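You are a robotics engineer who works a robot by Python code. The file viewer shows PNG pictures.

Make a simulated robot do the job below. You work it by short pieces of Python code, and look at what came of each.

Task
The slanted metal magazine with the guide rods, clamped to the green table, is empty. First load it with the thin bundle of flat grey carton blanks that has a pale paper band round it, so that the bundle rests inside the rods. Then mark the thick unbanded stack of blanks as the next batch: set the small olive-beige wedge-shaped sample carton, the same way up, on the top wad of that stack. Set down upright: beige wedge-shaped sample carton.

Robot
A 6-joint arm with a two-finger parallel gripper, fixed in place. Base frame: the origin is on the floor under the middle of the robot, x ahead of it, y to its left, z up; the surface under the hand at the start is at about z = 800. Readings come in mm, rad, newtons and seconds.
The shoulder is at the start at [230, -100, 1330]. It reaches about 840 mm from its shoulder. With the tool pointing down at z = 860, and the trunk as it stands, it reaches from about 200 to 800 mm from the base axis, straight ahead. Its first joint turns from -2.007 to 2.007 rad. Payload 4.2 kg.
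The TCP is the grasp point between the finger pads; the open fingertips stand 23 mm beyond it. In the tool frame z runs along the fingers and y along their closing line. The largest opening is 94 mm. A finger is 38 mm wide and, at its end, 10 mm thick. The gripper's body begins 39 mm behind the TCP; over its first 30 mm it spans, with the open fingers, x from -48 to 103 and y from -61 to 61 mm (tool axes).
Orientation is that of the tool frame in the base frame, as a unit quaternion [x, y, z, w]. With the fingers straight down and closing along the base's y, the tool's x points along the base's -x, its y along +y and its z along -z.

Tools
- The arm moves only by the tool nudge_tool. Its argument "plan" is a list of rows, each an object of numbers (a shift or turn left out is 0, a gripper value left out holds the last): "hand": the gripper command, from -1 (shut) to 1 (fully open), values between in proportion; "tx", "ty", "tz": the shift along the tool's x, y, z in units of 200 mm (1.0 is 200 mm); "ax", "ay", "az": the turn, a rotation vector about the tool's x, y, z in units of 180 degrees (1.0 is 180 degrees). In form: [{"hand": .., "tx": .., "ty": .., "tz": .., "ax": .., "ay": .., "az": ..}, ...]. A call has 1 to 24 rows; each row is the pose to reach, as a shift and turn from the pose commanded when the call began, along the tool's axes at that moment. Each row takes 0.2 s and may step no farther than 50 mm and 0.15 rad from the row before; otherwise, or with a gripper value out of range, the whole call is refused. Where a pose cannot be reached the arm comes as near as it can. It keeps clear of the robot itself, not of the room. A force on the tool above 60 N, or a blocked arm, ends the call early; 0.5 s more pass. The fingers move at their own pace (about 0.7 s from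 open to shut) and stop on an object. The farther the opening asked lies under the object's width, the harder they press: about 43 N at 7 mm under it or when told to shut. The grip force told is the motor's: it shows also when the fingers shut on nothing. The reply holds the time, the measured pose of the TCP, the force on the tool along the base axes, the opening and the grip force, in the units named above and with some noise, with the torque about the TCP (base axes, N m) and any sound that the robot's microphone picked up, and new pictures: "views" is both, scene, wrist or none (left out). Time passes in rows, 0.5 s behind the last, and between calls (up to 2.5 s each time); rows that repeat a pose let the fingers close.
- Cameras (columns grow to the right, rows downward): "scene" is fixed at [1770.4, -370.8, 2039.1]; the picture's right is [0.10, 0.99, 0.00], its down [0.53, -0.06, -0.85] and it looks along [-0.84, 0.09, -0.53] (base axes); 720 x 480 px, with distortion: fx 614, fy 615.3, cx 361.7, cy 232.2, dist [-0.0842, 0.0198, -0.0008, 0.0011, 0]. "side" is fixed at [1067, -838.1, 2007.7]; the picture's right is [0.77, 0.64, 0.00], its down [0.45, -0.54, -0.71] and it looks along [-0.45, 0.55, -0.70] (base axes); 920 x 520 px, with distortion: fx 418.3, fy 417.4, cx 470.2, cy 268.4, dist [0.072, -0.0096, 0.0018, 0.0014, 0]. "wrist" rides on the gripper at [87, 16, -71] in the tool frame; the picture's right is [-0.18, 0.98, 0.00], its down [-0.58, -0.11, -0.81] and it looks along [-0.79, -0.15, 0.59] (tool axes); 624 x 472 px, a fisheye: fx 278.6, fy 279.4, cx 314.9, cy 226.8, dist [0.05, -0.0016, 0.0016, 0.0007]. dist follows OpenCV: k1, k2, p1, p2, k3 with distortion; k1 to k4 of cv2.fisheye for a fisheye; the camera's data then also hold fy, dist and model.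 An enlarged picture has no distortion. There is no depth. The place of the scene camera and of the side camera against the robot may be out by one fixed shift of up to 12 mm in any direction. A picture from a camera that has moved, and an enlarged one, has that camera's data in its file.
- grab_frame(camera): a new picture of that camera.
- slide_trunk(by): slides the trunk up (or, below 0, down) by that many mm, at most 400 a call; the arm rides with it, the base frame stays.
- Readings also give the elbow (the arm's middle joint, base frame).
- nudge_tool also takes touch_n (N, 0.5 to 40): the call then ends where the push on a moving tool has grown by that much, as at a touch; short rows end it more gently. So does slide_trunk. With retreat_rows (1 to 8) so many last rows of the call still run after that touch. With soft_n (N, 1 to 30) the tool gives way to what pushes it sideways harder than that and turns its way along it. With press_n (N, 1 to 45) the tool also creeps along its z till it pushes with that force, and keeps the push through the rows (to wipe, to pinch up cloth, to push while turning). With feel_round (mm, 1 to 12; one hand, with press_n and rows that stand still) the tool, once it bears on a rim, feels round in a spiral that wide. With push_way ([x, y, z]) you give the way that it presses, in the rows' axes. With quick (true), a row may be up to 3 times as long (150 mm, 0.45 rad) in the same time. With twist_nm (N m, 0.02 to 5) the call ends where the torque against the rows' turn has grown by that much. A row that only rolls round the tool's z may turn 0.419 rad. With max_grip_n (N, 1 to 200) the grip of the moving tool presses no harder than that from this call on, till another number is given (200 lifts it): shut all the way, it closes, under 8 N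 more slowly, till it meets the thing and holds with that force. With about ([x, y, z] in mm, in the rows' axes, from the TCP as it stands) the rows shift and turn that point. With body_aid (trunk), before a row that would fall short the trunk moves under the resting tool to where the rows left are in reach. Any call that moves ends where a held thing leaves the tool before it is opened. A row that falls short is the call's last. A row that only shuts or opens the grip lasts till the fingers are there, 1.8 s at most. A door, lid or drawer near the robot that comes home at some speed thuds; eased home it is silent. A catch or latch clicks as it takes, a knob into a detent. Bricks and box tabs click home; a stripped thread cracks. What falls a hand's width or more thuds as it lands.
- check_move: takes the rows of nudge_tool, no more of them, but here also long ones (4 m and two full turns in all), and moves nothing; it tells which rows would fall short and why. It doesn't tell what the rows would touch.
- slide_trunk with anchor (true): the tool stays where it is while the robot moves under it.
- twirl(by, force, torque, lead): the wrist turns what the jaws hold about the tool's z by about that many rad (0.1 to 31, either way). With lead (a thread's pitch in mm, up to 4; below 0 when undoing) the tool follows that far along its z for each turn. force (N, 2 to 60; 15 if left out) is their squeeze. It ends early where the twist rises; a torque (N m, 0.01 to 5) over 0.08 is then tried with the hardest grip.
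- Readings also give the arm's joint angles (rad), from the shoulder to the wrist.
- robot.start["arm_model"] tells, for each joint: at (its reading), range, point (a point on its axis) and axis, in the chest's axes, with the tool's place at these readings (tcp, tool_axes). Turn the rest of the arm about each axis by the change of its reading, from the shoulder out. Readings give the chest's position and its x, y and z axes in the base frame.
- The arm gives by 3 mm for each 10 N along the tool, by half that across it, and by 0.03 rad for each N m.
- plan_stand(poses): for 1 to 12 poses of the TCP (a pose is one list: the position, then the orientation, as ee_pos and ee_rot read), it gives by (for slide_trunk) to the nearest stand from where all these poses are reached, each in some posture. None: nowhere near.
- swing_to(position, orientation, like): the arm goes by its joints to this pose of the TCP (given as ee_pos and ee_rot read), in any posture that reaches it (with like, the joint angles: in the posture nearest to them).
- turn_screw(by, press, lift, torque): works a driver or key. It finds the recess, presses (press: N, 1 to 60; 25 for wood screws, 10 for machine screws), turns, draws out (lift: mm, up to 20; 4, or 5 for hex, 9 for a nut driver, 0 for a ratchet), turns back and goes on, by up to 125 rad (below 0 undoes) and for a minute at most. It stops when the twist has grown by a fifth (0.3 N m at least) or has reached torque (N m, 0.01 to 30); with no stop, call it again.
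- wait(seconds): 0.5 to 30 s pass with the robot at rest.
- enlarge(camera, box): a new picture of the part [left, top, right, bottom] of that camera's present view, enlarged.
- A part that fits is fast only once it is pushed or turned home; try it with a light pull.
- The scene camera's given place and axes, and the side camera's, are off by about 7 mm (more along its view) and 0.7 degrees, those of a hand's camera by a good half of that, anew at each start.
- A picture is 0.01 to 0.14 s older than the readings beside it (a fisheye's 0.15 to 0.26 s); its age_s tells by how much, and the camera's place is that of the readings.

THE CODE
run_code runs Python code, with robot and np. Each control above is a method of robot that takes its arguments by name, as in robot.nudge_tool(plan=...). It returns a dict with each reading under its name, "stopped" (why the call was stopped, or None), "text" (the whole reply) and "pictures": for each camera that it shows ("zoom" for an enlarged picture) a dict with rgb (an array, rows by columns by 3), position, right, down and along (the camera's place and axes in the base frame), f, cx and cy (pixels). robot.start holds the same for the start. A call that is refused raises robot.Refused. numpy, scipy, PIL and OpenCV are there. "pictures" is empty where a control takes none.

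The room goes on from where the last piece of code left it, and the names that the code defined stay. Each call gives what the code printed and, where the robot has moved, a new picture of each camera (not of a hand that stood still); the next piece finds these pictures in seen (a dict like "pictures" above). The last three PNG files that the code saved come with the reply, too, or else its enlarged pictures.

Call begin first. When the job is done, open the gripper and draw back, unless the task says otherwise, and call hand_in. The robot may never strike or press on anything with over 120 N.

Request:
begin()

```text
The code runs in /workdir/runs/start0.
clock: 0.0
ee_pos: [550.9, -244.8, 1582.8]
ee_rot: [0.0, 1.0, 0.0, 0.0]
ft_force: [0.0, 0.0, -0.8]
wrist_torque: [-0.01, 0.0, -0.02]
grip_width: 93.5
finger_force: 0.0
joint angles: [0.419, 0.042, 0.0, 1.381, 0.002, 1.719, -0.421]
elbow: [277.8, -121.9, 1680.5]
trunk travel left (down, up): [-925.0, 65.0]
chest position: [230.3, 0.3, 1329.8]
chest axes: [[1.0, 0.0, 0.0], [0.0, 1.0, 0.0001], [0.0, -0.0001, 1.0]]
at 0 s; pictures: scene, wrist, side
```

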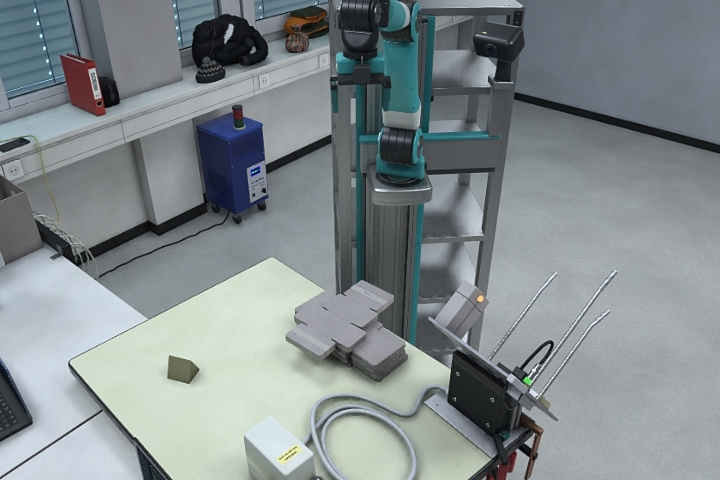

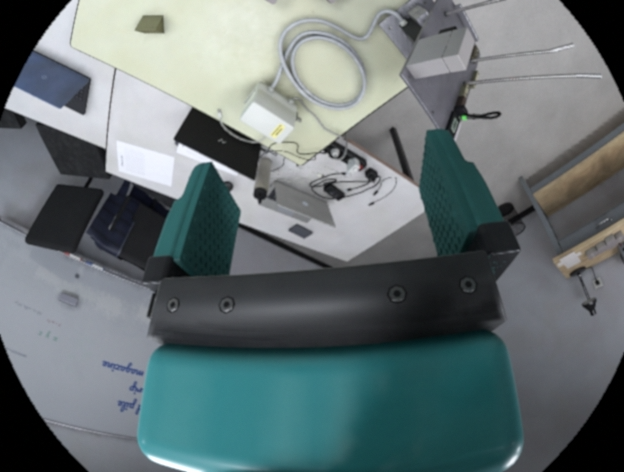

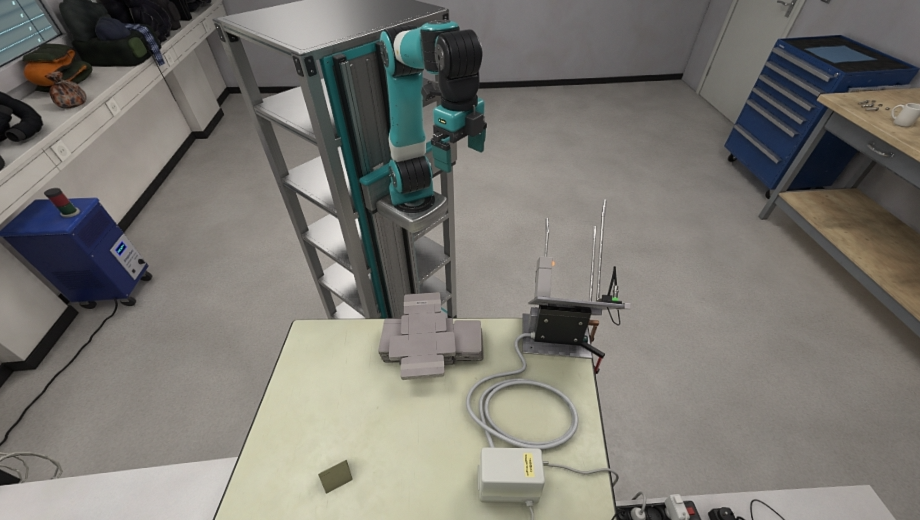

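```python
print(robot.start.keys())
print(robot.start['arm_model'])
from PIL import Image
r=robot.enlarge(camera='scene',box=[270,255,450,400]); Image.fromarray(r['pictures']['zoom']['rgb']).save('a.png')
print({k:v for k,v in r['pictures']['zoom'].items() if k!='rgb'}, r['pictures']['zoom']['rgb'].shape)
r=robot.enlarge(camera='scene',box=[400,250,640,480]); Image.fromarray(r['pictures']['zoom']['rgb']).save('b.png')
r=robot.enlarge(camera='side',box=[360,180,660,400]); Image.fromarray(r['pictures']['zoom']['rgb']).save('c.png')
```

```text
dict_keys(['stopped', 'text', 'clock', 'ee_pos', 'ee_rot', 'ft_force', 'wrist_torque', 'grip_width', 'finger_force', 'joint angles', 'elbow', 'trunk travel left (down, up)', 'chest position', 'chest axes', 'pictures', 'arm_model'])
{'at': [0.41958, 0.04136, 0.0, 1.38056, 0.00175, 1.7195, -0.42132], 'range': [[-1.95477, 1.95477], [-0.31416, 2.70526], [0.0, 0.0], [0.03491, 2.56563], [-1.46608, 1.46608], [-2.00713, 2.00713], [-3.00197, 3.00197]], 'point': [[-0.1, -99.9, -99.9], [-0.1, -99.9, 0.1], [3.9, -101.7, 104.9], [46.5, -120.6, 348.1], [253.0, -212.7, 418.9], [321.6, -243.5, 430.2], [321.6, -243.5, 360.2]], 'axis': [[0.0, -0.0001, -1.0], [0.4073, 0.9133, -0.0001], [0.0, 0.0, 0.0], [0.4073, 0.9133, -0.0001], [0.1355, -0.0605, -0.9889], [0.4088, 0.9126, 0.0002], [0.0002, 0.0001, -1.0]], 'slides': [False, False, False, False, False, False, False], 'tcp': [321.7, -243.5, 253.2], 'tool_axes': [[-1.0, -0.0001, -0.0002], [-0.0001, 1.0, 0.0001], [0.0002, 0.0001, -1.0]]}
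{'position': array([1770.4, -370.8, 2039.1]), 'right': array([0.1049, 0.9945, 0.    ]), 'down': array([ 0.5306, -0.0559, -0.8458]), 'along': array([-0.8411,  0.0887, -0.5335]), 'f': 2024.2, 'cx': 365.8, 'cy': -75.1, 'age_s': 0.062} (482, 720, 3)
at 0 s; pictures: a.png, b.png, c.png
```

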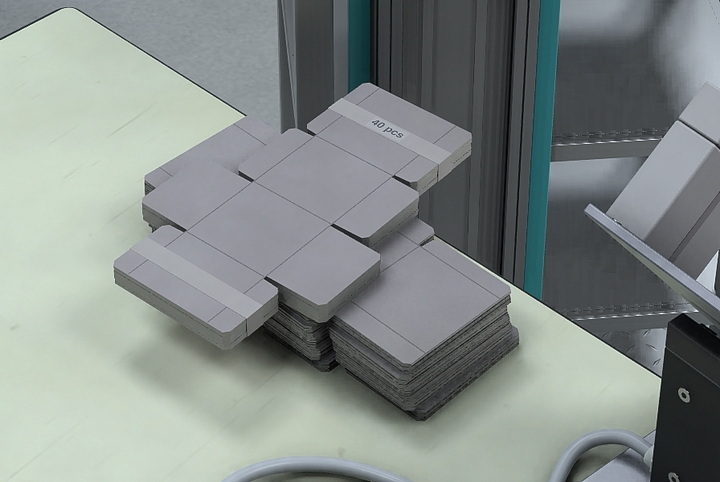

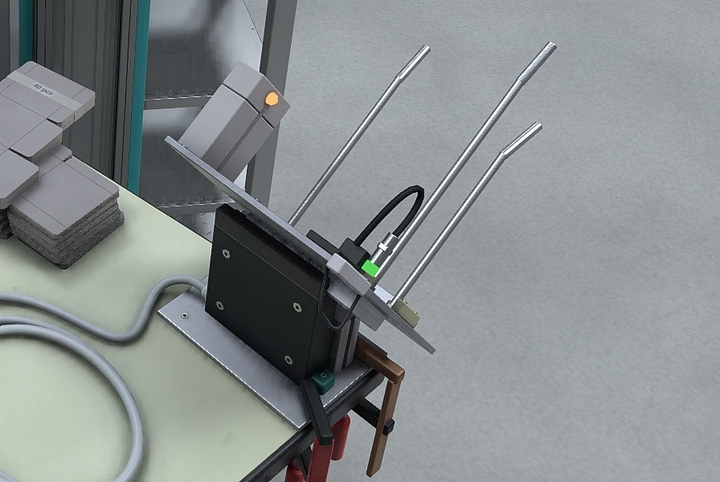

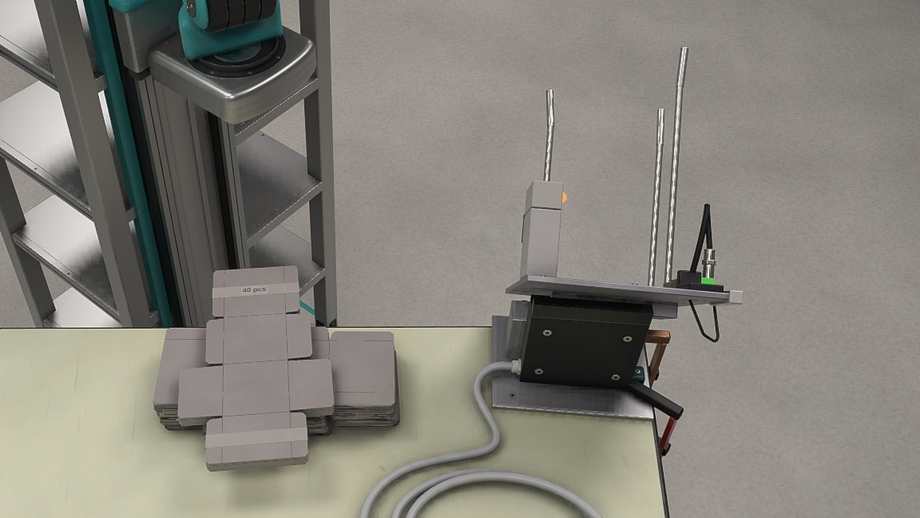

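```python
Z={}
def zoom(cam,box,name):
    r=robot.enlarge(camera=cam,box=box); p=r['pictures']['zoom']; Z[name]=p
    Image.fromarray(p['rgb']).save(name+'.png'); print(name,p['rgb'].shape,p['f'],p['cx'],p['cy']); return p
zoom('side',[365,280,505,390],'s_stack')
zoom('scene',[140,335,230,400],'c_wedge')
zoom('side',[296,450,376,505],'s_wedge')
for k,v in robot.start['pictures'].items(): print(k,{a:b for a,b in v.items() if a!='rgb'})
```

```text
s_stack (518, 920, 3) 1978.6 625.6 -54.5
c_wedge (482, 720, 3) 4399.7 1644.9 -740.8
s_wedge (518, 920, 3) 4051.0 1729.9 -1718.6
scene {'position': array([1770.4, -370.8, 2039.1]), 'right': array([0.1049, 0.9945, 0.    ]), 'down': array([ 0.5306, -0.0559, -0.8458]), 'along': array([-0.8411,  0.0887, -0.5335]), 'f': 614.0, 'cx': 361.7, 'cy': 232.2, 'fy': 615.3, 'dist': array([-0.0842,  0.0198, -0.0008,  0.0011,  0.    ]), 'model': 'radial', 'age_s': 0.062}
wrist {'position': array([ 464.5, -226.2, 1654.6]), 'right': array([1.839e-01, 9.829e-01, 3.000e-04]), 'down': array([ 0.5813, -0.1089,  0.8064]), 'along': array([ 0.7926, -0.1481, -0.5914]), 'f': 278.6, 'cx': 314.9, 'cy': 226.8, 'fy': 279.4, 'dist': array([ 0.05  , -0.0016,  0.0016,  0.0007]), 'model': 'fisheye', 'age_s': 0.204}
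side {'position': array([1067. , -838.1, 2007.7]), 'right': array([0.7694, 0.6388, 0.    ]), 'down': array([ 0.4502, -0.5422, -0.7094]), 'along': array([-0.4532,  0.5458, -0.7048]), 'f': 418.3, 'cx': 470.2, 'cy': 268.4, 'fy': 417.4, 'dist': array([ 0.072 , -0.0096,  0.0018,  0.0014,  0.    ]), 'model': 'radial', 'age_s': 0.094}
at 0 s; pictures: s_stack.png, c_wedge.png, s_wedge.png
```

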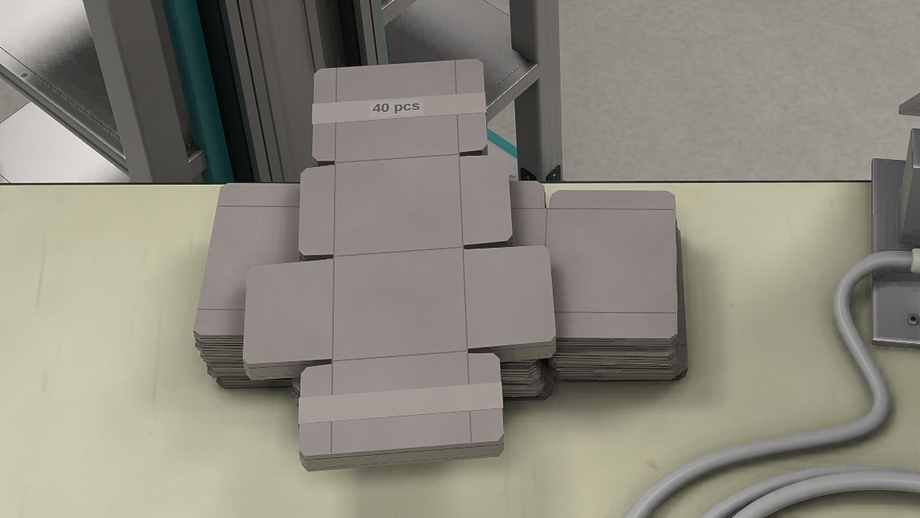

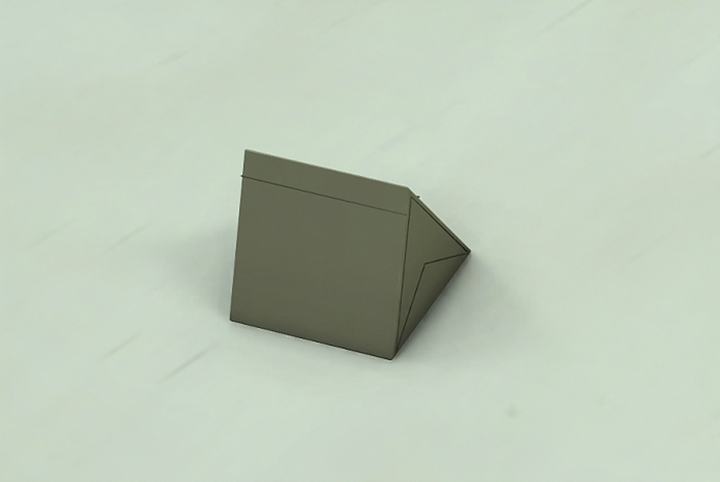

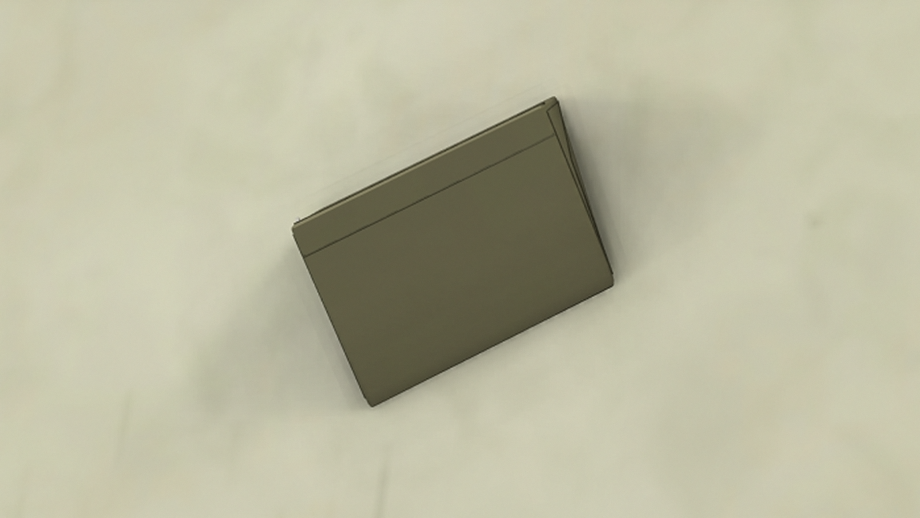

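```python
import cv2
from scipy.spatial.transform import Rotation as Rot
np.set_printoptions(precision=1,suppress=True,linewidth=150)
def camR(p): return np.array([p['right'],p['down'],p['along']],float)
def ray(p,uv):
    u,v=uv; fx=p['f']; fy=p.get('fy',fx)
    K=np.array([[fx,0,p['cx']],[0,fy,p['cy']],[0,0,1.]])
    if 'dist' in p and p.get('model')=='fisheye':
        xd=(u-p['cx'])/fx; yd=(v-p['cy'])/fy; td=np.hypot(xd,yd); k=p['dist']; t=td
        for _ in range(30):
            f=t*(1+k[0]*t**2+k[1]*t**4+k[2]*t**6+k[3]*t**8)-td
            t-=f/(1+3*k[0]*t**2+5*k[1]*t**4+7*k[2]*t**6+9*k[3]*t**8)
        d=np.array([np.sin(t)*xd/max(td,1e-9),np.sin(t)*yd/max(td,1e-9),np.cos(t)])
    elif 'dist' in p:
        q=cv2.undistortPoints(np.array([[[u,v]]],float),K,np.array(p['dist'],float))[0,0]; d=np.array([q[0],q[1],1])
    else: d=np.array([(u-p['cx'])/fx,(v-p['cy'])/fy,1])
    d=camR(p).T@d; return np.array(p['position'],float),d/np.linalg.norm(d)
def proj(p,P):
    P=np.atleast_2d(np.array(P,float)); q=(P-np.array(p['position']))@camR(p).T
    fx=p['f']; fy=p.get('fy',fx)
    if p.get('model')=='fisheye':
        r=np.hypot(q[:,0],q[:,1]); t=np.arctan2(r,q[:,2]); k=p['dist']
        td=t*(1+k[0]*t**2+k[1]*t**4+k[2]*t**6+k[3]*t**8); x=q[:,0]/np.maximum(r,1e-9)*td; y=q[:,1]/np.maximum(r,1e-9)*td
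    else:
        x=q[:,0]/q[:,2]; y=q[:,1]/q[:,2]
        if 'dist' in p:
            k1,k2,p1,p2,k3=p['dist']; r2=x*x+y*y; s=1+k1*r2+k2*r2**2+k3*r2**3
            x,y=x*s+2*p1*x*y+p2*(r2+2*x*x),y*s+p1*(r2+2*y*y)+2*p2*x*y
    return np.stack([fx*x+p['cx'],fy*y+p['cy']],1)
def tri(*obs):
    A=np.zeros((3,3));b=np.zeros(3);rs=[]
    for p,uv in obs:
        o,d=ray(p,uv);M=np.eye(3)-np.outer(d,d);A+=M;b+=M@o;rs.append((o,M))
    X=np.linalg.solve(A,b); return X,np.array([np.linalg.norm(M@(X-o)) for o,M in rs])
def onz(p,uv,z):
    o,d=ray(p,uv); return o+d*(z-o[2])/d[2]
def onplane(p,uv,P0,n):
    o,d=ray(p,uv); return o+d*((P0-o)@n)/(d@n)
zoom('scene',[270,255,450,400],'c_stack');zoom('scene',[400,250,640,480],'c_mag');zoom('side',[360,180,660,400],'s_mag')
a=Z['c_stack'];b=Z['s_stack']
for nm,ua,ub in [('crease mid L far',(253,181),(334,256)),('mid R far',(332,224),(464,248)),('mid R near',(267,277),(467,351)),('mid L near',(186,231),(332,360)),('40pcs',(387,129),(396,107)),('stack R near',(413,366),(677,338)),('stack R far',(512,288),(675,191))]:
    print(nm,*tri((a,ua),(b,ub)))
a=Z['c_mag'];b=Z['s_mag']
for nm,ua,ub in [('rod1 tip',(428,47),(549,91)),('rod2 tip',(553,44),(685,48)),('rod3 tip',(540,124),(660,110)),('lamp',(271,99),(564,197)),('plate corner',(166,138),(507,290)),('screw',(226,254),(547,333)),('screw',(297,307),(627,339)),('screw',(289,360),(616,377)),('screw base',(185,315),(513,396))]:
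    print(nm,*tri((a,ua),(b,ub)))
a=Z['c_wedge'];b=Z['s_wedge']
for nm,ua,ub in [('ridge L',(246,151),(293,229)),('ridge R',(408,189),(553,98)),('base L',(231,320),(371,406)),('base R',(393,358),(613,285))]:
    print(nm,*tri((a,ua),(b,ub)))
```

```text
c_stack (482, 720, 3) 2024.2 365.8 -75.1
c_mag (482, 720, 3) 1247.9 29.8 -36.3
s_mag (518, 920, 3) 988.6 368.9 208.7
crease mid L far [ 382.4 -329.4  891.5] [7.9 7.9]
mid R far [ 446.  -265.5  890.1] [8.4 8.4]
mid R near [ 504.4 -325.3  888.2] [8.3 8.3]
mid L near [ 442.7 -390.1  891.9] [7.5 7.5]
40pcs [ 318.  -202.9  888.6] [8.1 8.1]
stack R near [ 595.9 -214.3  864.2] [8.7 8.7]
stack R far [ 518.3 -119.9  869.1] [7.8 7.8]
rod1 tip [ 497.3  289.4 1056.6] [9.3 9.3]
rod2 tip [ 667.2  353.  1179.8] [8.5 8.5]
rod3 tip [ 646.2  378.3 1040.2] [9.2 9.2]
lamp [ 678.4   19.3 1137. ] [7.3 7.3]
plate corner [ 683.4 -106.7 1085.7] [15.8 15.8]
screw [711.5 -24.1 928.3] [7.4 7.4]
screw [801.4  38.2 927.2] [7.4 7.4]
screw [801.7  39.  837.2] [7. 7.]
screw base [696.8 -64.2 809.7] [8.1 8.1]
ridge L [ 511.3 -769.3  876.5] [6.7 6.7]
ridge R [ 539.5 -704.6  878.9] [5.2 5.2]
base L [ 537.1 -780.7  816.3] [6.5 6.5]
base R [ 562.6 -717.8  815.4] [6.8 6.8]
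at 0 s; pictures: c_stack.png, c_mag.png, s_mag.png
```

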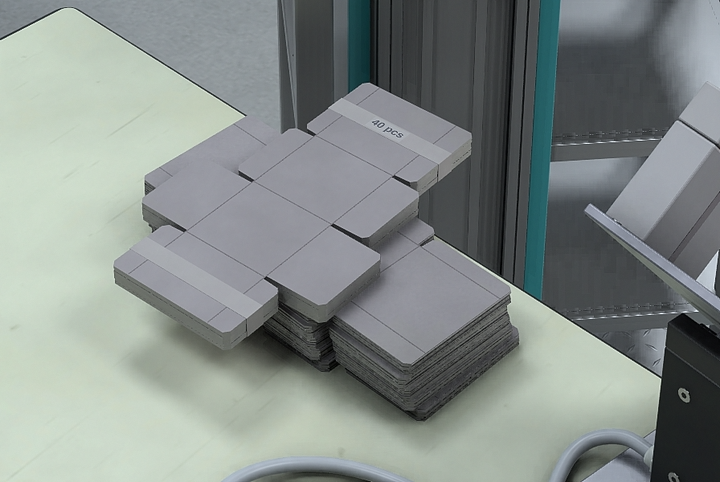

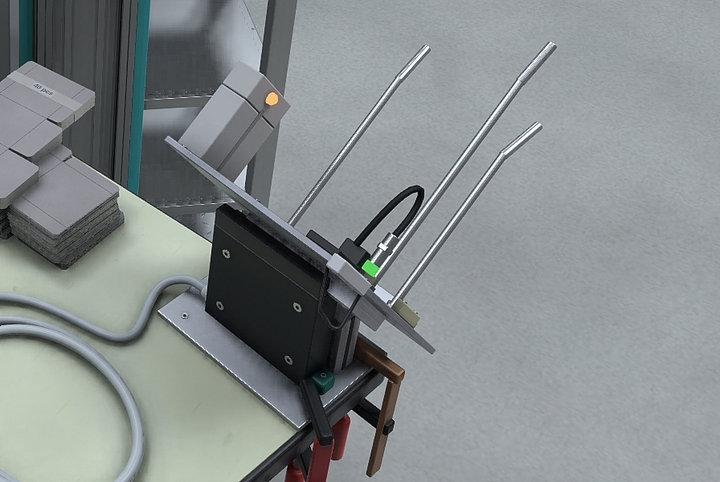

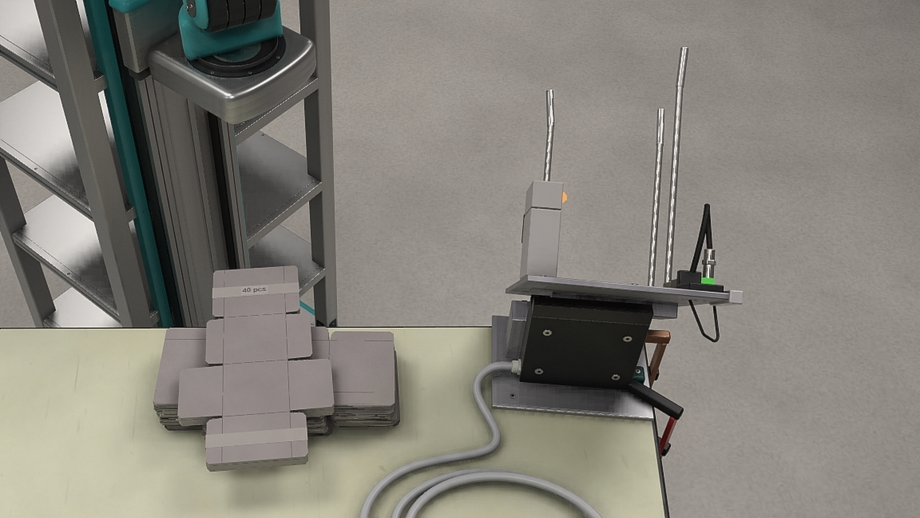

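```python
from scipy.optimize import least_squares
AM=robot.start['arm_model']
Q0=np.array(AM['at']);PT=np.array(AM['point']);AX=np.array(AM['axis']);RNG=np.array(AM['range'])
TCP0=np.array(AM['tcp']);TA0=np.array(AM['tool_axes']).T
def fk(q,chest):
    R=np.eye(3);t=np.zeros(3);pts=[]
    for i in range(7):
        pts.append(R@PT[i]+t+chest)
        if i==2: continue
        Ri=Rot.from_rotvec(AX[i]/np.linalg.norm(AX[i])*(q[i]-Q0[i])).as_matrix()
        t=t+R@(PT[i]-Ri@PT[i]);R=R@Ri
    return R@TCP0+t+chest,R@TA0,np.array(pts)
IDX=[0,1,3,4,5,6]
def ik(p,R,q0,chest):
    def f(x):
        q=np.zeros(7);q[IDX]=x;pp,RR,_=fk(q,chest)
        return np.r_[pp-p,300*Rot.from_matrix(RR@R.T).as_rotvec()]
    x0=np.clip(np.array(q0)[IDX],RNG[IDX,0]+1e-3,RNG[IDX,1]-1e-3)
    s=least_squares(f,x0,bounds=(RNG[IDX,0],RNG[IDX,1]));q=np.zeros(7);q[IDX]=s.x
    return q,np.linalg.norm(s.fun)
ST={'r':robot.start}
def upd(r): ST['r']=r; return r
def pose(): r=ST['r']; return np.array(r['ee_pos'],float),Rot.from_quat(r['ee_rot']).as_matrix()
def joints(): return np.array(ST['r']['joint angles'])
def chest(): return np.array(ST['r']['chest position'])
def U(v): v=np.array(v,float); return v/np.linalg.norm(v)
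def mkR(z,x):
    z=U(z);x=np.array(x,float);x=U(x-z*(x@z));return np.array([x,np.cross(z,x),z]).T
def show(r=None):
    r=r or ST['r']
    print('t',r['clock'],'pos',np.array(r['ee_pos']),'F',np.array(r['ft_force']),'T',r['wrist_torque'],'w',r['grip_width'],'ff',r['finger_force'],'stop',r['stopped'],'\n   q',r['joint angles'],'chest z',r['chest position'][2])
def rows_to(p0,R0,wps,step=45,astep=0.135,hand=None):
    rows=[];pa,Ra=p0,R0
    for p,R in wps:
        p=np.array(p,float);rv=Rot.from_matrix(Ra.T@R).as_rotvec()
        n=max(1,int(np.ceil(max(np.linalg.norm(p-pa)/step,np.linalg.norm(rv)/astep))))
        for k in range(1,n+1):
            pk=pa+(p-pa)*k/n;Rk=Ra@Rot.from_rotvec(rv*k/n).as_matrix();rows.append((pk,Rk))
        pa,Ra=p,R
    return rows
def enc(p0,R0,rows,hand=None):
    out=[]
    for pk,Rk in rows:
        t=R0.T@(pk-p0)/200;a=Rot.from_matrix(R0.T@Rk).as_rotvec()/np.pi
        d=dict(tx=float(t[0]),ty=float(t[1]),tz=float(t[2]),ax=float(a[0]),ay=float(a[1]),az=float(a[2]))
        if hand is not None:d['hand']=float(hand)
        out.append(d)
    return out
def goto(p,R=None,step=40,astep=0.12,hand=None,quiet=False,**kw):
    p0,R0=pose(); R=R0 if R is None else R
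    rows=rows_to(p0,R0,[(p,R)],step,astep)
    while rows:
        ch,rows=rows[:22],rows[22:]
        r=upd(robot.nudge_tool(plan=enc(p0,R0,ch,hand),**kw))
        if r['stopped']: break
        p0,R0=ch[-1]
    if not quiet: show(r)
    return r
def chk(p,R):
    p0,R0=pose(); r=robot.check_move(plan=enc(p0,R0,[(np.array(p,float),R)])); print(r['text'])
def simpath(wps,q=None,ch=None,start=None,verbose=True):
    q=joints() if q is None else q; ch=chest() if ch is None else ch
    p0,R0=start or pose(); out=[]
    for pk,Rk in rows_to(p0,R0,wps,60,0.2):
        q,e=ik(pk,Rk,q,ch); out.append((q,e))
        if verbose: print(pk,np.array2string(q,precision=2),round(e,1))
    return out
print(fk(joints(),chest())[:2])
Rv=mkR([0,0,-1],[-0.57,0.82,0])
simpath([([480,330,1480],Rv)])
chk([480,330,1480],Rv)
```

```text
(array([ 552.3, -243.1, 1582.6]), array([[-1., -0., -0.],
       [-0.,  1.,  0.],
       [ 0.,  0., -1.]]))
[ 543.8 -187.3 1572.5] [ 0.27 -0.04  0.    1.51  0.    1.67 -0.18] 0.0
[ 536.7 -129.8 1562.2] [ 0.1  -0.1   0.    1.6   0.    1.64  0.09] 0.0
[ 529.6  -72.4 1552. ] [-0.09 -0.13  0.    1.66  0.    1.61  0.38] 0.0
[ 522.5  -14.9 1541.7] [-0.29 -0.12  0.    1.69  0.04  1.57  0.64] 0.0
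[ 515.5   42.6 1531.4] [-0.46 -0.08  0.    1.68 -0.    1.54  0.95] 0.0
[ 508.4  100.1 1521.1] [-0.62 -0.02  0.    1.65 -0.    1.51  1.2 ] 0.0
[ 501.3  157.6 1510.8] [-0.76  0.07  0.    1.58 -0.    1.49  1.43] 0.0
[ 494.2  215.  1500.6] [-0.87  0.18  0.    1.48 -0.    1.49  1.64] 0.0
[ 487.1  272.5 1490.3] [-0.97  0.31  0.    1.33 -0.    1.5   1.83] 0.0
[ 480.  330. 1480.] [-1.04  0.45  0.    1.14 -0.    1.55  2.01] 0.0
every row is in reach
at 0 s; pictures: scene, wrist, side
```

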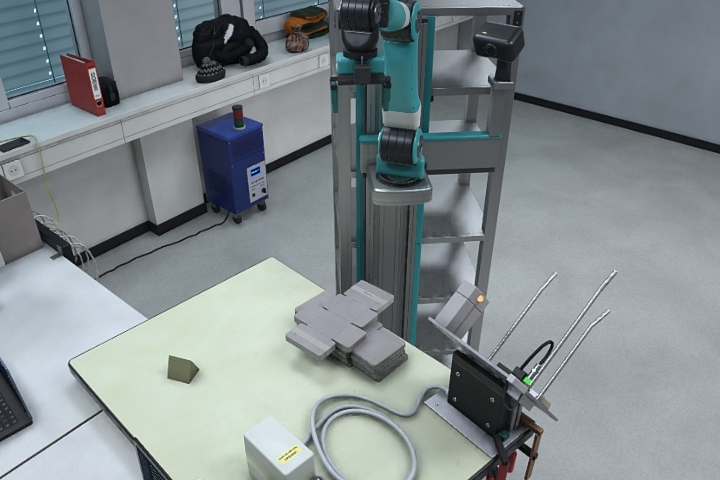

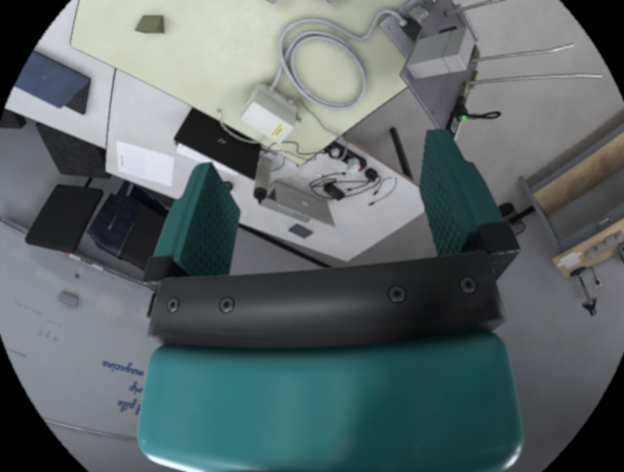

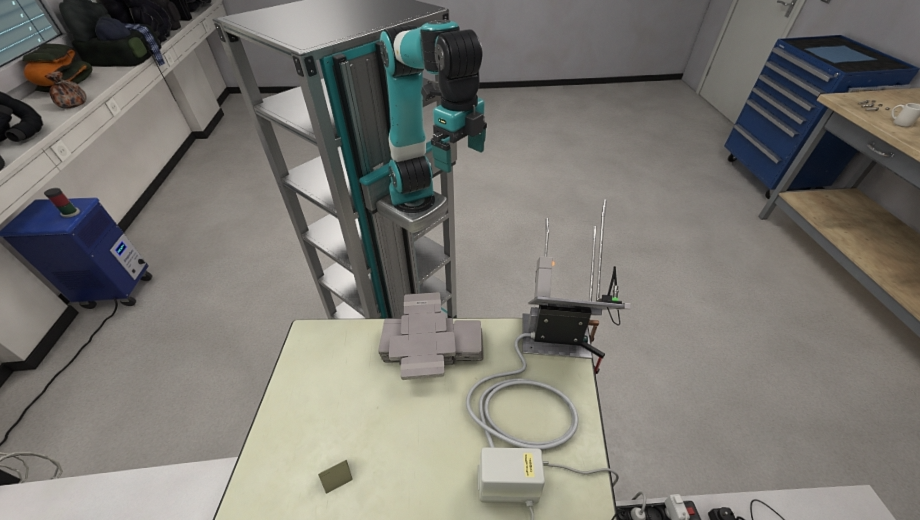

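```python
goto([500,340,1400],Rv)
upd(robot.wait(seconds=0.7))
W={}
def wshot(name):
    r=upd(robot.grab_frame(camera='wrist')); p=r['pictures']['wrist']; W[name]=p; return p
p=wshot('m1'); show()
print(proj(p,[[680,100,980]]))
u,v=proj(p,[[680,100,980]])[0]
zoom('wrist',[int(u-130),max(0,int(v-100)),int(u+130),int(v+100)],'w_m1')
```

```text
t 3.7 pos [ 500.6  340.9 1400.8] F [ 0.2  0.8 -0.2] T [0.05, -0.01, -0.02] w 93.5 ff 0.2 stop None 
   q [-1.028, 0.531, 0.0, 1.274, 0.026, 1.34, 1.965] chest z 1329.9
Traceback (most recent call last):
  File "code5", line 6, in <module>
    p=wshot('m1'); show()
                   ~~~~^^
  File "code4", line 31, in show
    print('t',r['clock'],'pos',np.array(r['ee_pos']),'F',np.array(r['ft_force']),'T',r['wrist_torque'],'w',r['grip_width'],'ff',r['finger_force'],'stop',r['stopped'],'\n   q',r['joint angles'],'chest z',r['chest position'][2])
              ~^^^^^^^^^
KeyError: 'clock'
at 4 s; pictures: scene, wrist, side
```

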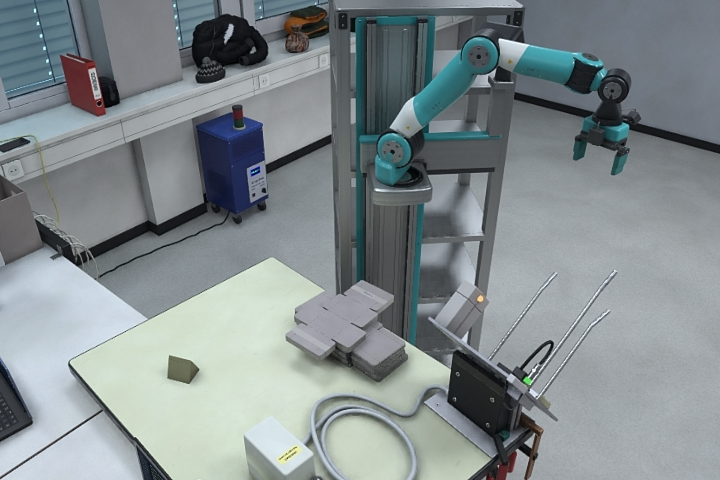

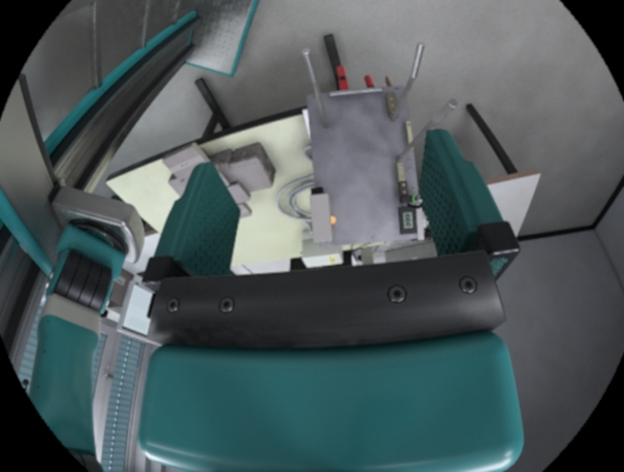

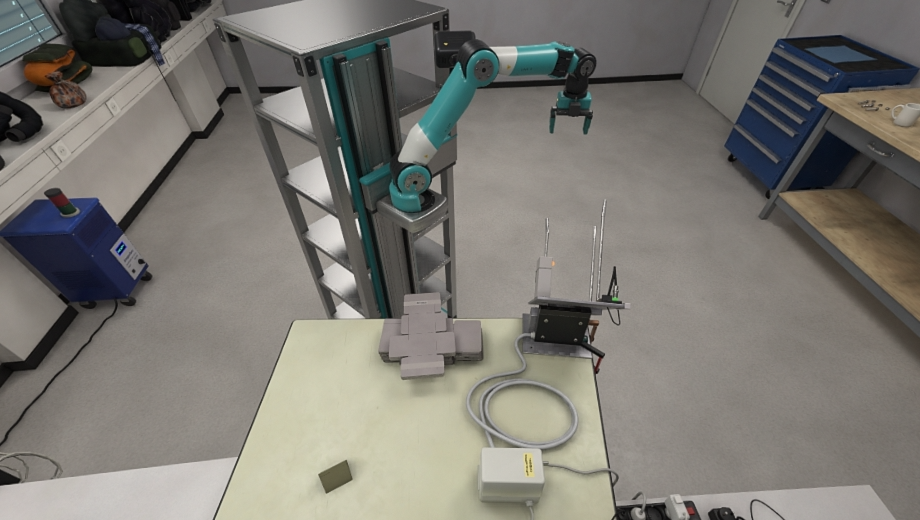

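```python
def wshot(name):
    r=robot.grab_frame(camera='wrist'); p=r['pictures']['wrist']; W[name]=p; return p
upd(robot.wait(seconds=0.5))
p=wshot('m1')
zoom('wrist',[270,30,480,260],'w_m1')
zoom('wrist',[300,75,440,165],'w_m1b')
zoom('wrist',[300,150,440,250],'w_m1c')
print({k:v for k,v in Z['w_m1'].items() if k!='rgb'})
```

```text
w_m1 (624, 624, 3) 583.6 137.4 546.4
w_m1b (624, 624, 3) 1071.1 62.5 771.7
w_m1c (624, 624, 3) 1150.5 62.6 432.6
{'position': array([ 464.6,  423.3, 1472.5]), 'right': array([0.9, 0.4, 0. ]), 'down': array([ 0.2, -0.5,  0.8]), 'along': array([ 0.3, -0.7, -0.6]), 'f': 583.6, 'cx': 137.4, 'cy': 546.4, 'age_s': 0.189}
at 5 s; pictures: scene, wrist, side, w_m1.png, w_m1b.png, w_m1c.png
```

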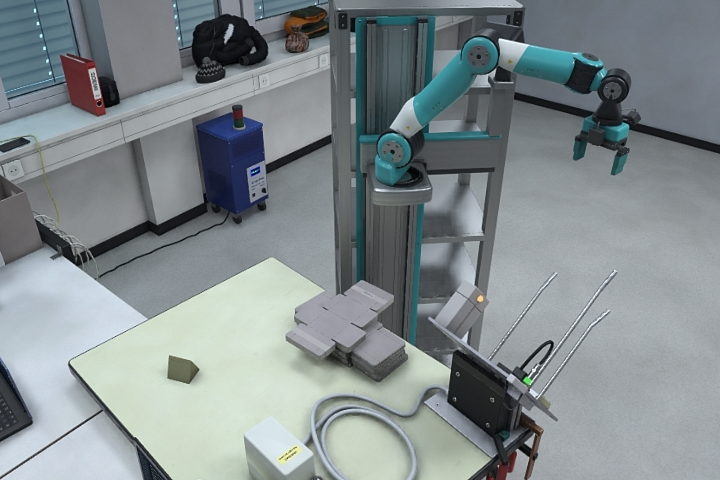

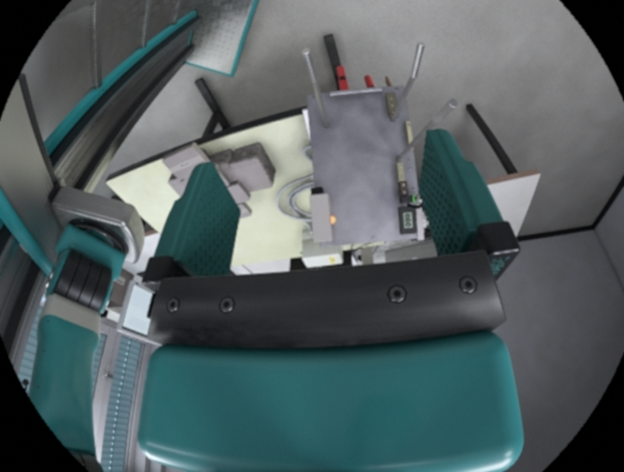

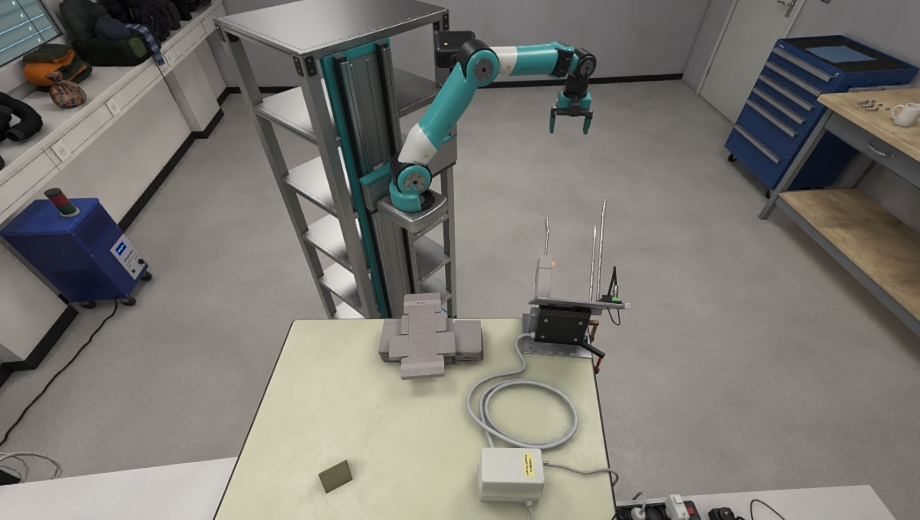

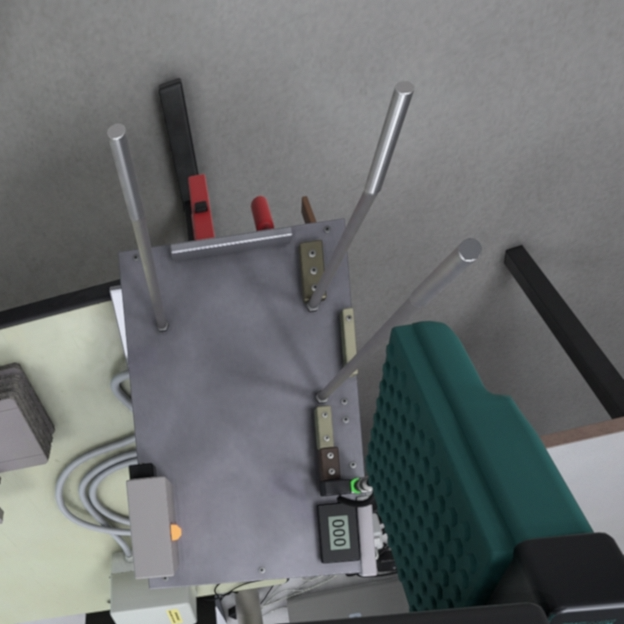

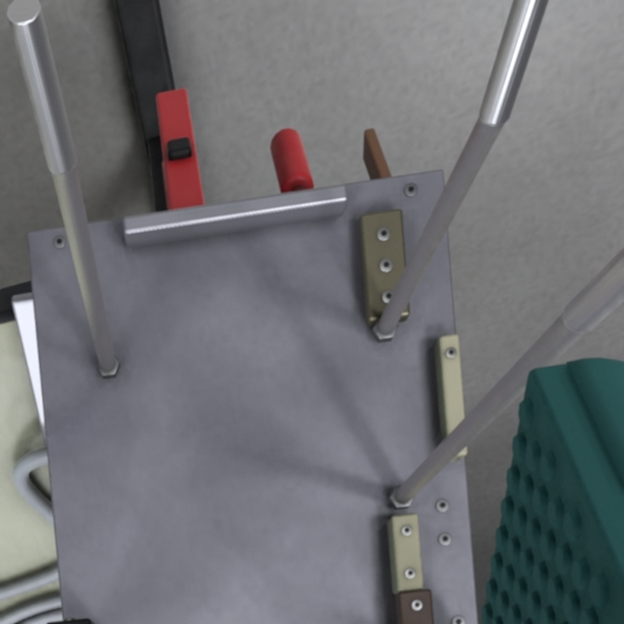

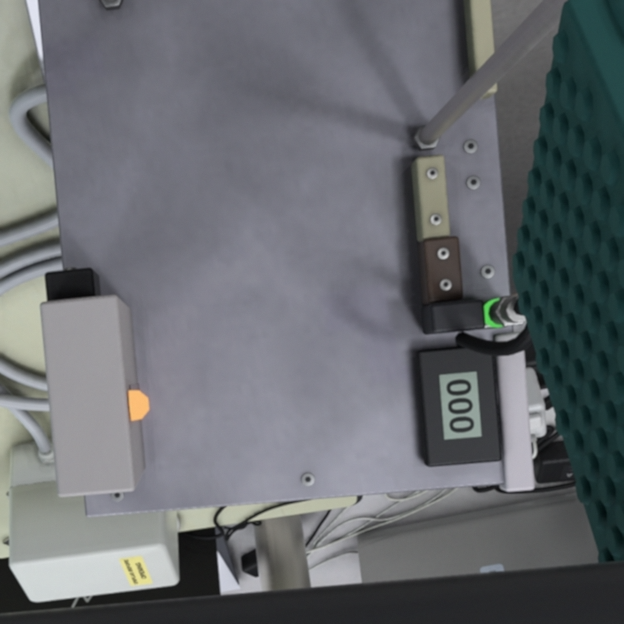

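```python
def lookR(ptcp,target,xh,ang=33):
    # tool orientation so that target lies 'ang' degrees from tool z toward -x, seen from camera
    ptcp=np.array(ptcp,float);target=np.array(target,float);c=ptcp
    for _ in range(5):
        d=U(target-c);Rb=mkR(d,xh);R=Rb@Rot.from_rotvec([0,np.radians(ang),0]).as_matrix()
        c=ptcp+R@np.array([87,16,-71.])
    return R
def zoomat(P,name,m=12):
    p=wshot(name);uv=proj(p,P);lo=uv.min(0)-m;hi=uv.max(0)+m
    return zoom('wrist',[int(max(0,lo[0])),int(max(0,lo[1])),int(min(624,hi[0])),int(min(472,hi[1]))],'w_'+name)
MAGP=[[497,289,1056],[667,353,1180],[646,378,1040],[683,-107,1086],[860,20,1086],[520,120,850],[690,240,850]]
pA=np.array([400,230,1330.]);RA=lookR(pA,[640,170,1010],[-0.9,0.4,0])
print(RA)
simpath([(pA,RA)])
goto(pA,RA);upd(robot.wait(seconds=0.7))
zoomat(MAGP,'m2')
```

```text
[[-0.9  0.4  0.2]
 [ 0.4  0.9  0. ]
 [-0.2  0.1 -1. ]]
[ 467.9  304.2 1377.3] [-1.08  0.38  0.    1.59  0.15  1.15  1.74] 0.0
[ 433.9  267.1 1353.7] [-1.15  0.26  0.    1.85  0.2   0.97  1.58] 0.0
[ 400.  230. 1330.] [-1.22  0.16  0.    2.09  0.23  0.81  1.47] 0.0
t 6.4 pos [ 397.2  230.5 1329.2] F [ 0.2 -0.1 -0.2] T [0.0, -0.01, 0.04] w 93.5 ff 0.0 stop None 
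   q [-1.222, 0.162, 0.0, 2.089, 0.229, 0.803, 1.478] chest z 1329.8
w_m2 (624, 624, 3) 499.9 168.7 543.1
at 7 s; pictures: scene, wrist, side, w_m2.png
```

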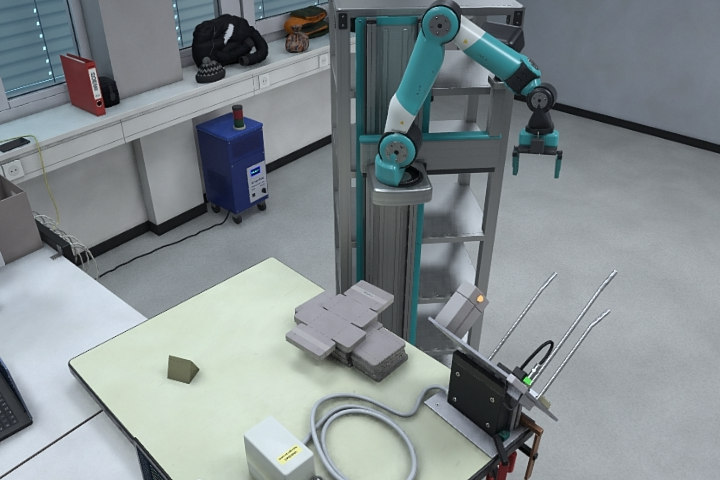

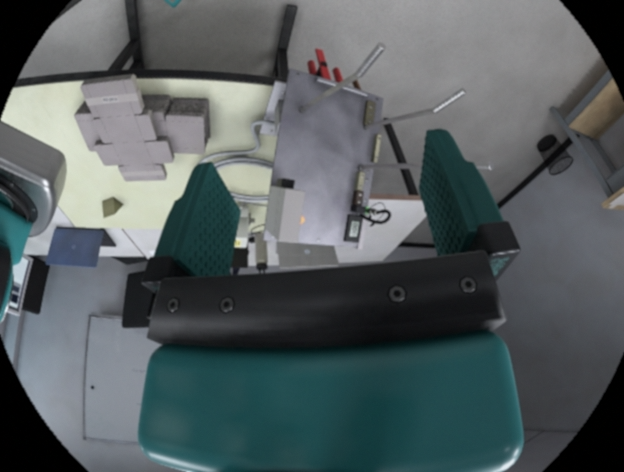

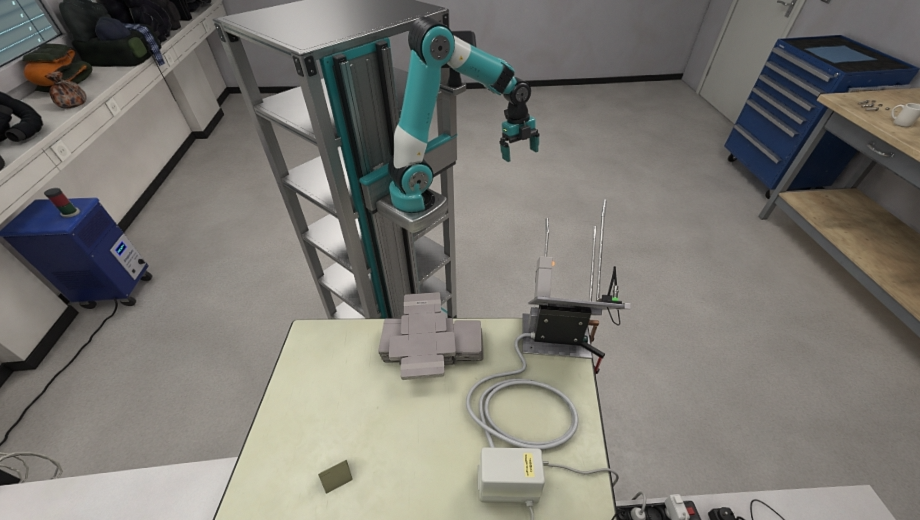

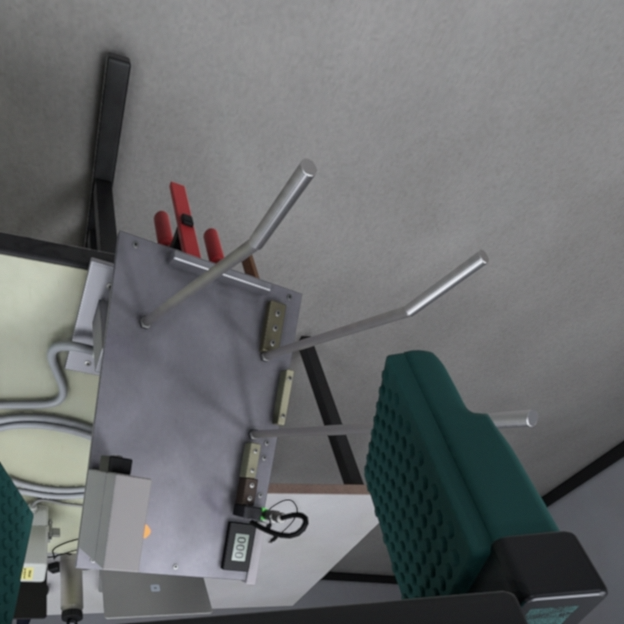

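```python
zoom('wrist',[262,62,402,258],'w_m2b')
zoom('wrist',[65,65,220,200],'w_b2')
pB=np.array([700,270,1370.]);RB=lookR(pB,[660,150,1010],[-0.2,0.98,0])
simpath([([420,230,1380],RA),(pB,RB)])
goto([420,230,1380],RA);goto(pB,RB);upd(robot.wait(seconds=0.7))
zoomat(MAGP,'m3')
```

```text
w_m2b (624, 624, 3) 787.7 254.6 533.0
w_b2 (624, 624, 3) 625.2 844.8 615.7
[ 420.  230. 1380.] [-1.18  0.12  0.    1.96  0.28  0.96  1.36] 0.0
[ 466.7  236.7 1378.3] [-1.02  0.21  0.    1.84  0.16  1.03  1.47] 0.0
[ 513.3  243.3 1376.7] [-0.89  0.32  0.    1.69  0.02  1.12  1.61] 0.0
[ 560.  250. 1375.] [-0.77  0.44  0.    1.5  -0.16  1.21  1.83] 0.0
[ 606.7  256.7 1373.3] [-0.64  0.6   0.    1.25 -0.51  1.32  2.21] 0.0
[ 653.3  263.3 1371.7] [-0.54  0.8   0.    0.94 -1.04  1.37  2.79] 19.3
[ 700.  270. 1370.] [-0.49  0.87  0.    0.86 -1.07  1.31  2.94] 51.5
t 7.9 pos [ 421.1  228.9 1379.2] F [ 1.   0.7 -0.3] T [-0.01, 0.01, -0.01] w 93.5 ff 0.1 stop None 
   q [-1.168, 0.119, 0.0, 1.963, 0.265, 0.962, 1.361] chest z 1329.8
t 9.9 pos [ 630.7  257.9 1373.5] F [-0.4  1.1  0. ] T [-0.02, -0.03, 0.0] w 93.5 ff 0.0 stop None 
   q [-0.56, 0.77, 0.0, 0.967, -1.056, 1.412, 2.742] chest z 1329.8
w_m3 (624, 624, 3) 534.3 254.6 573.0
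at 11 s; pictures: scene, wrist, side, w_m2b.png, w_b2.png, w_m3.png
```

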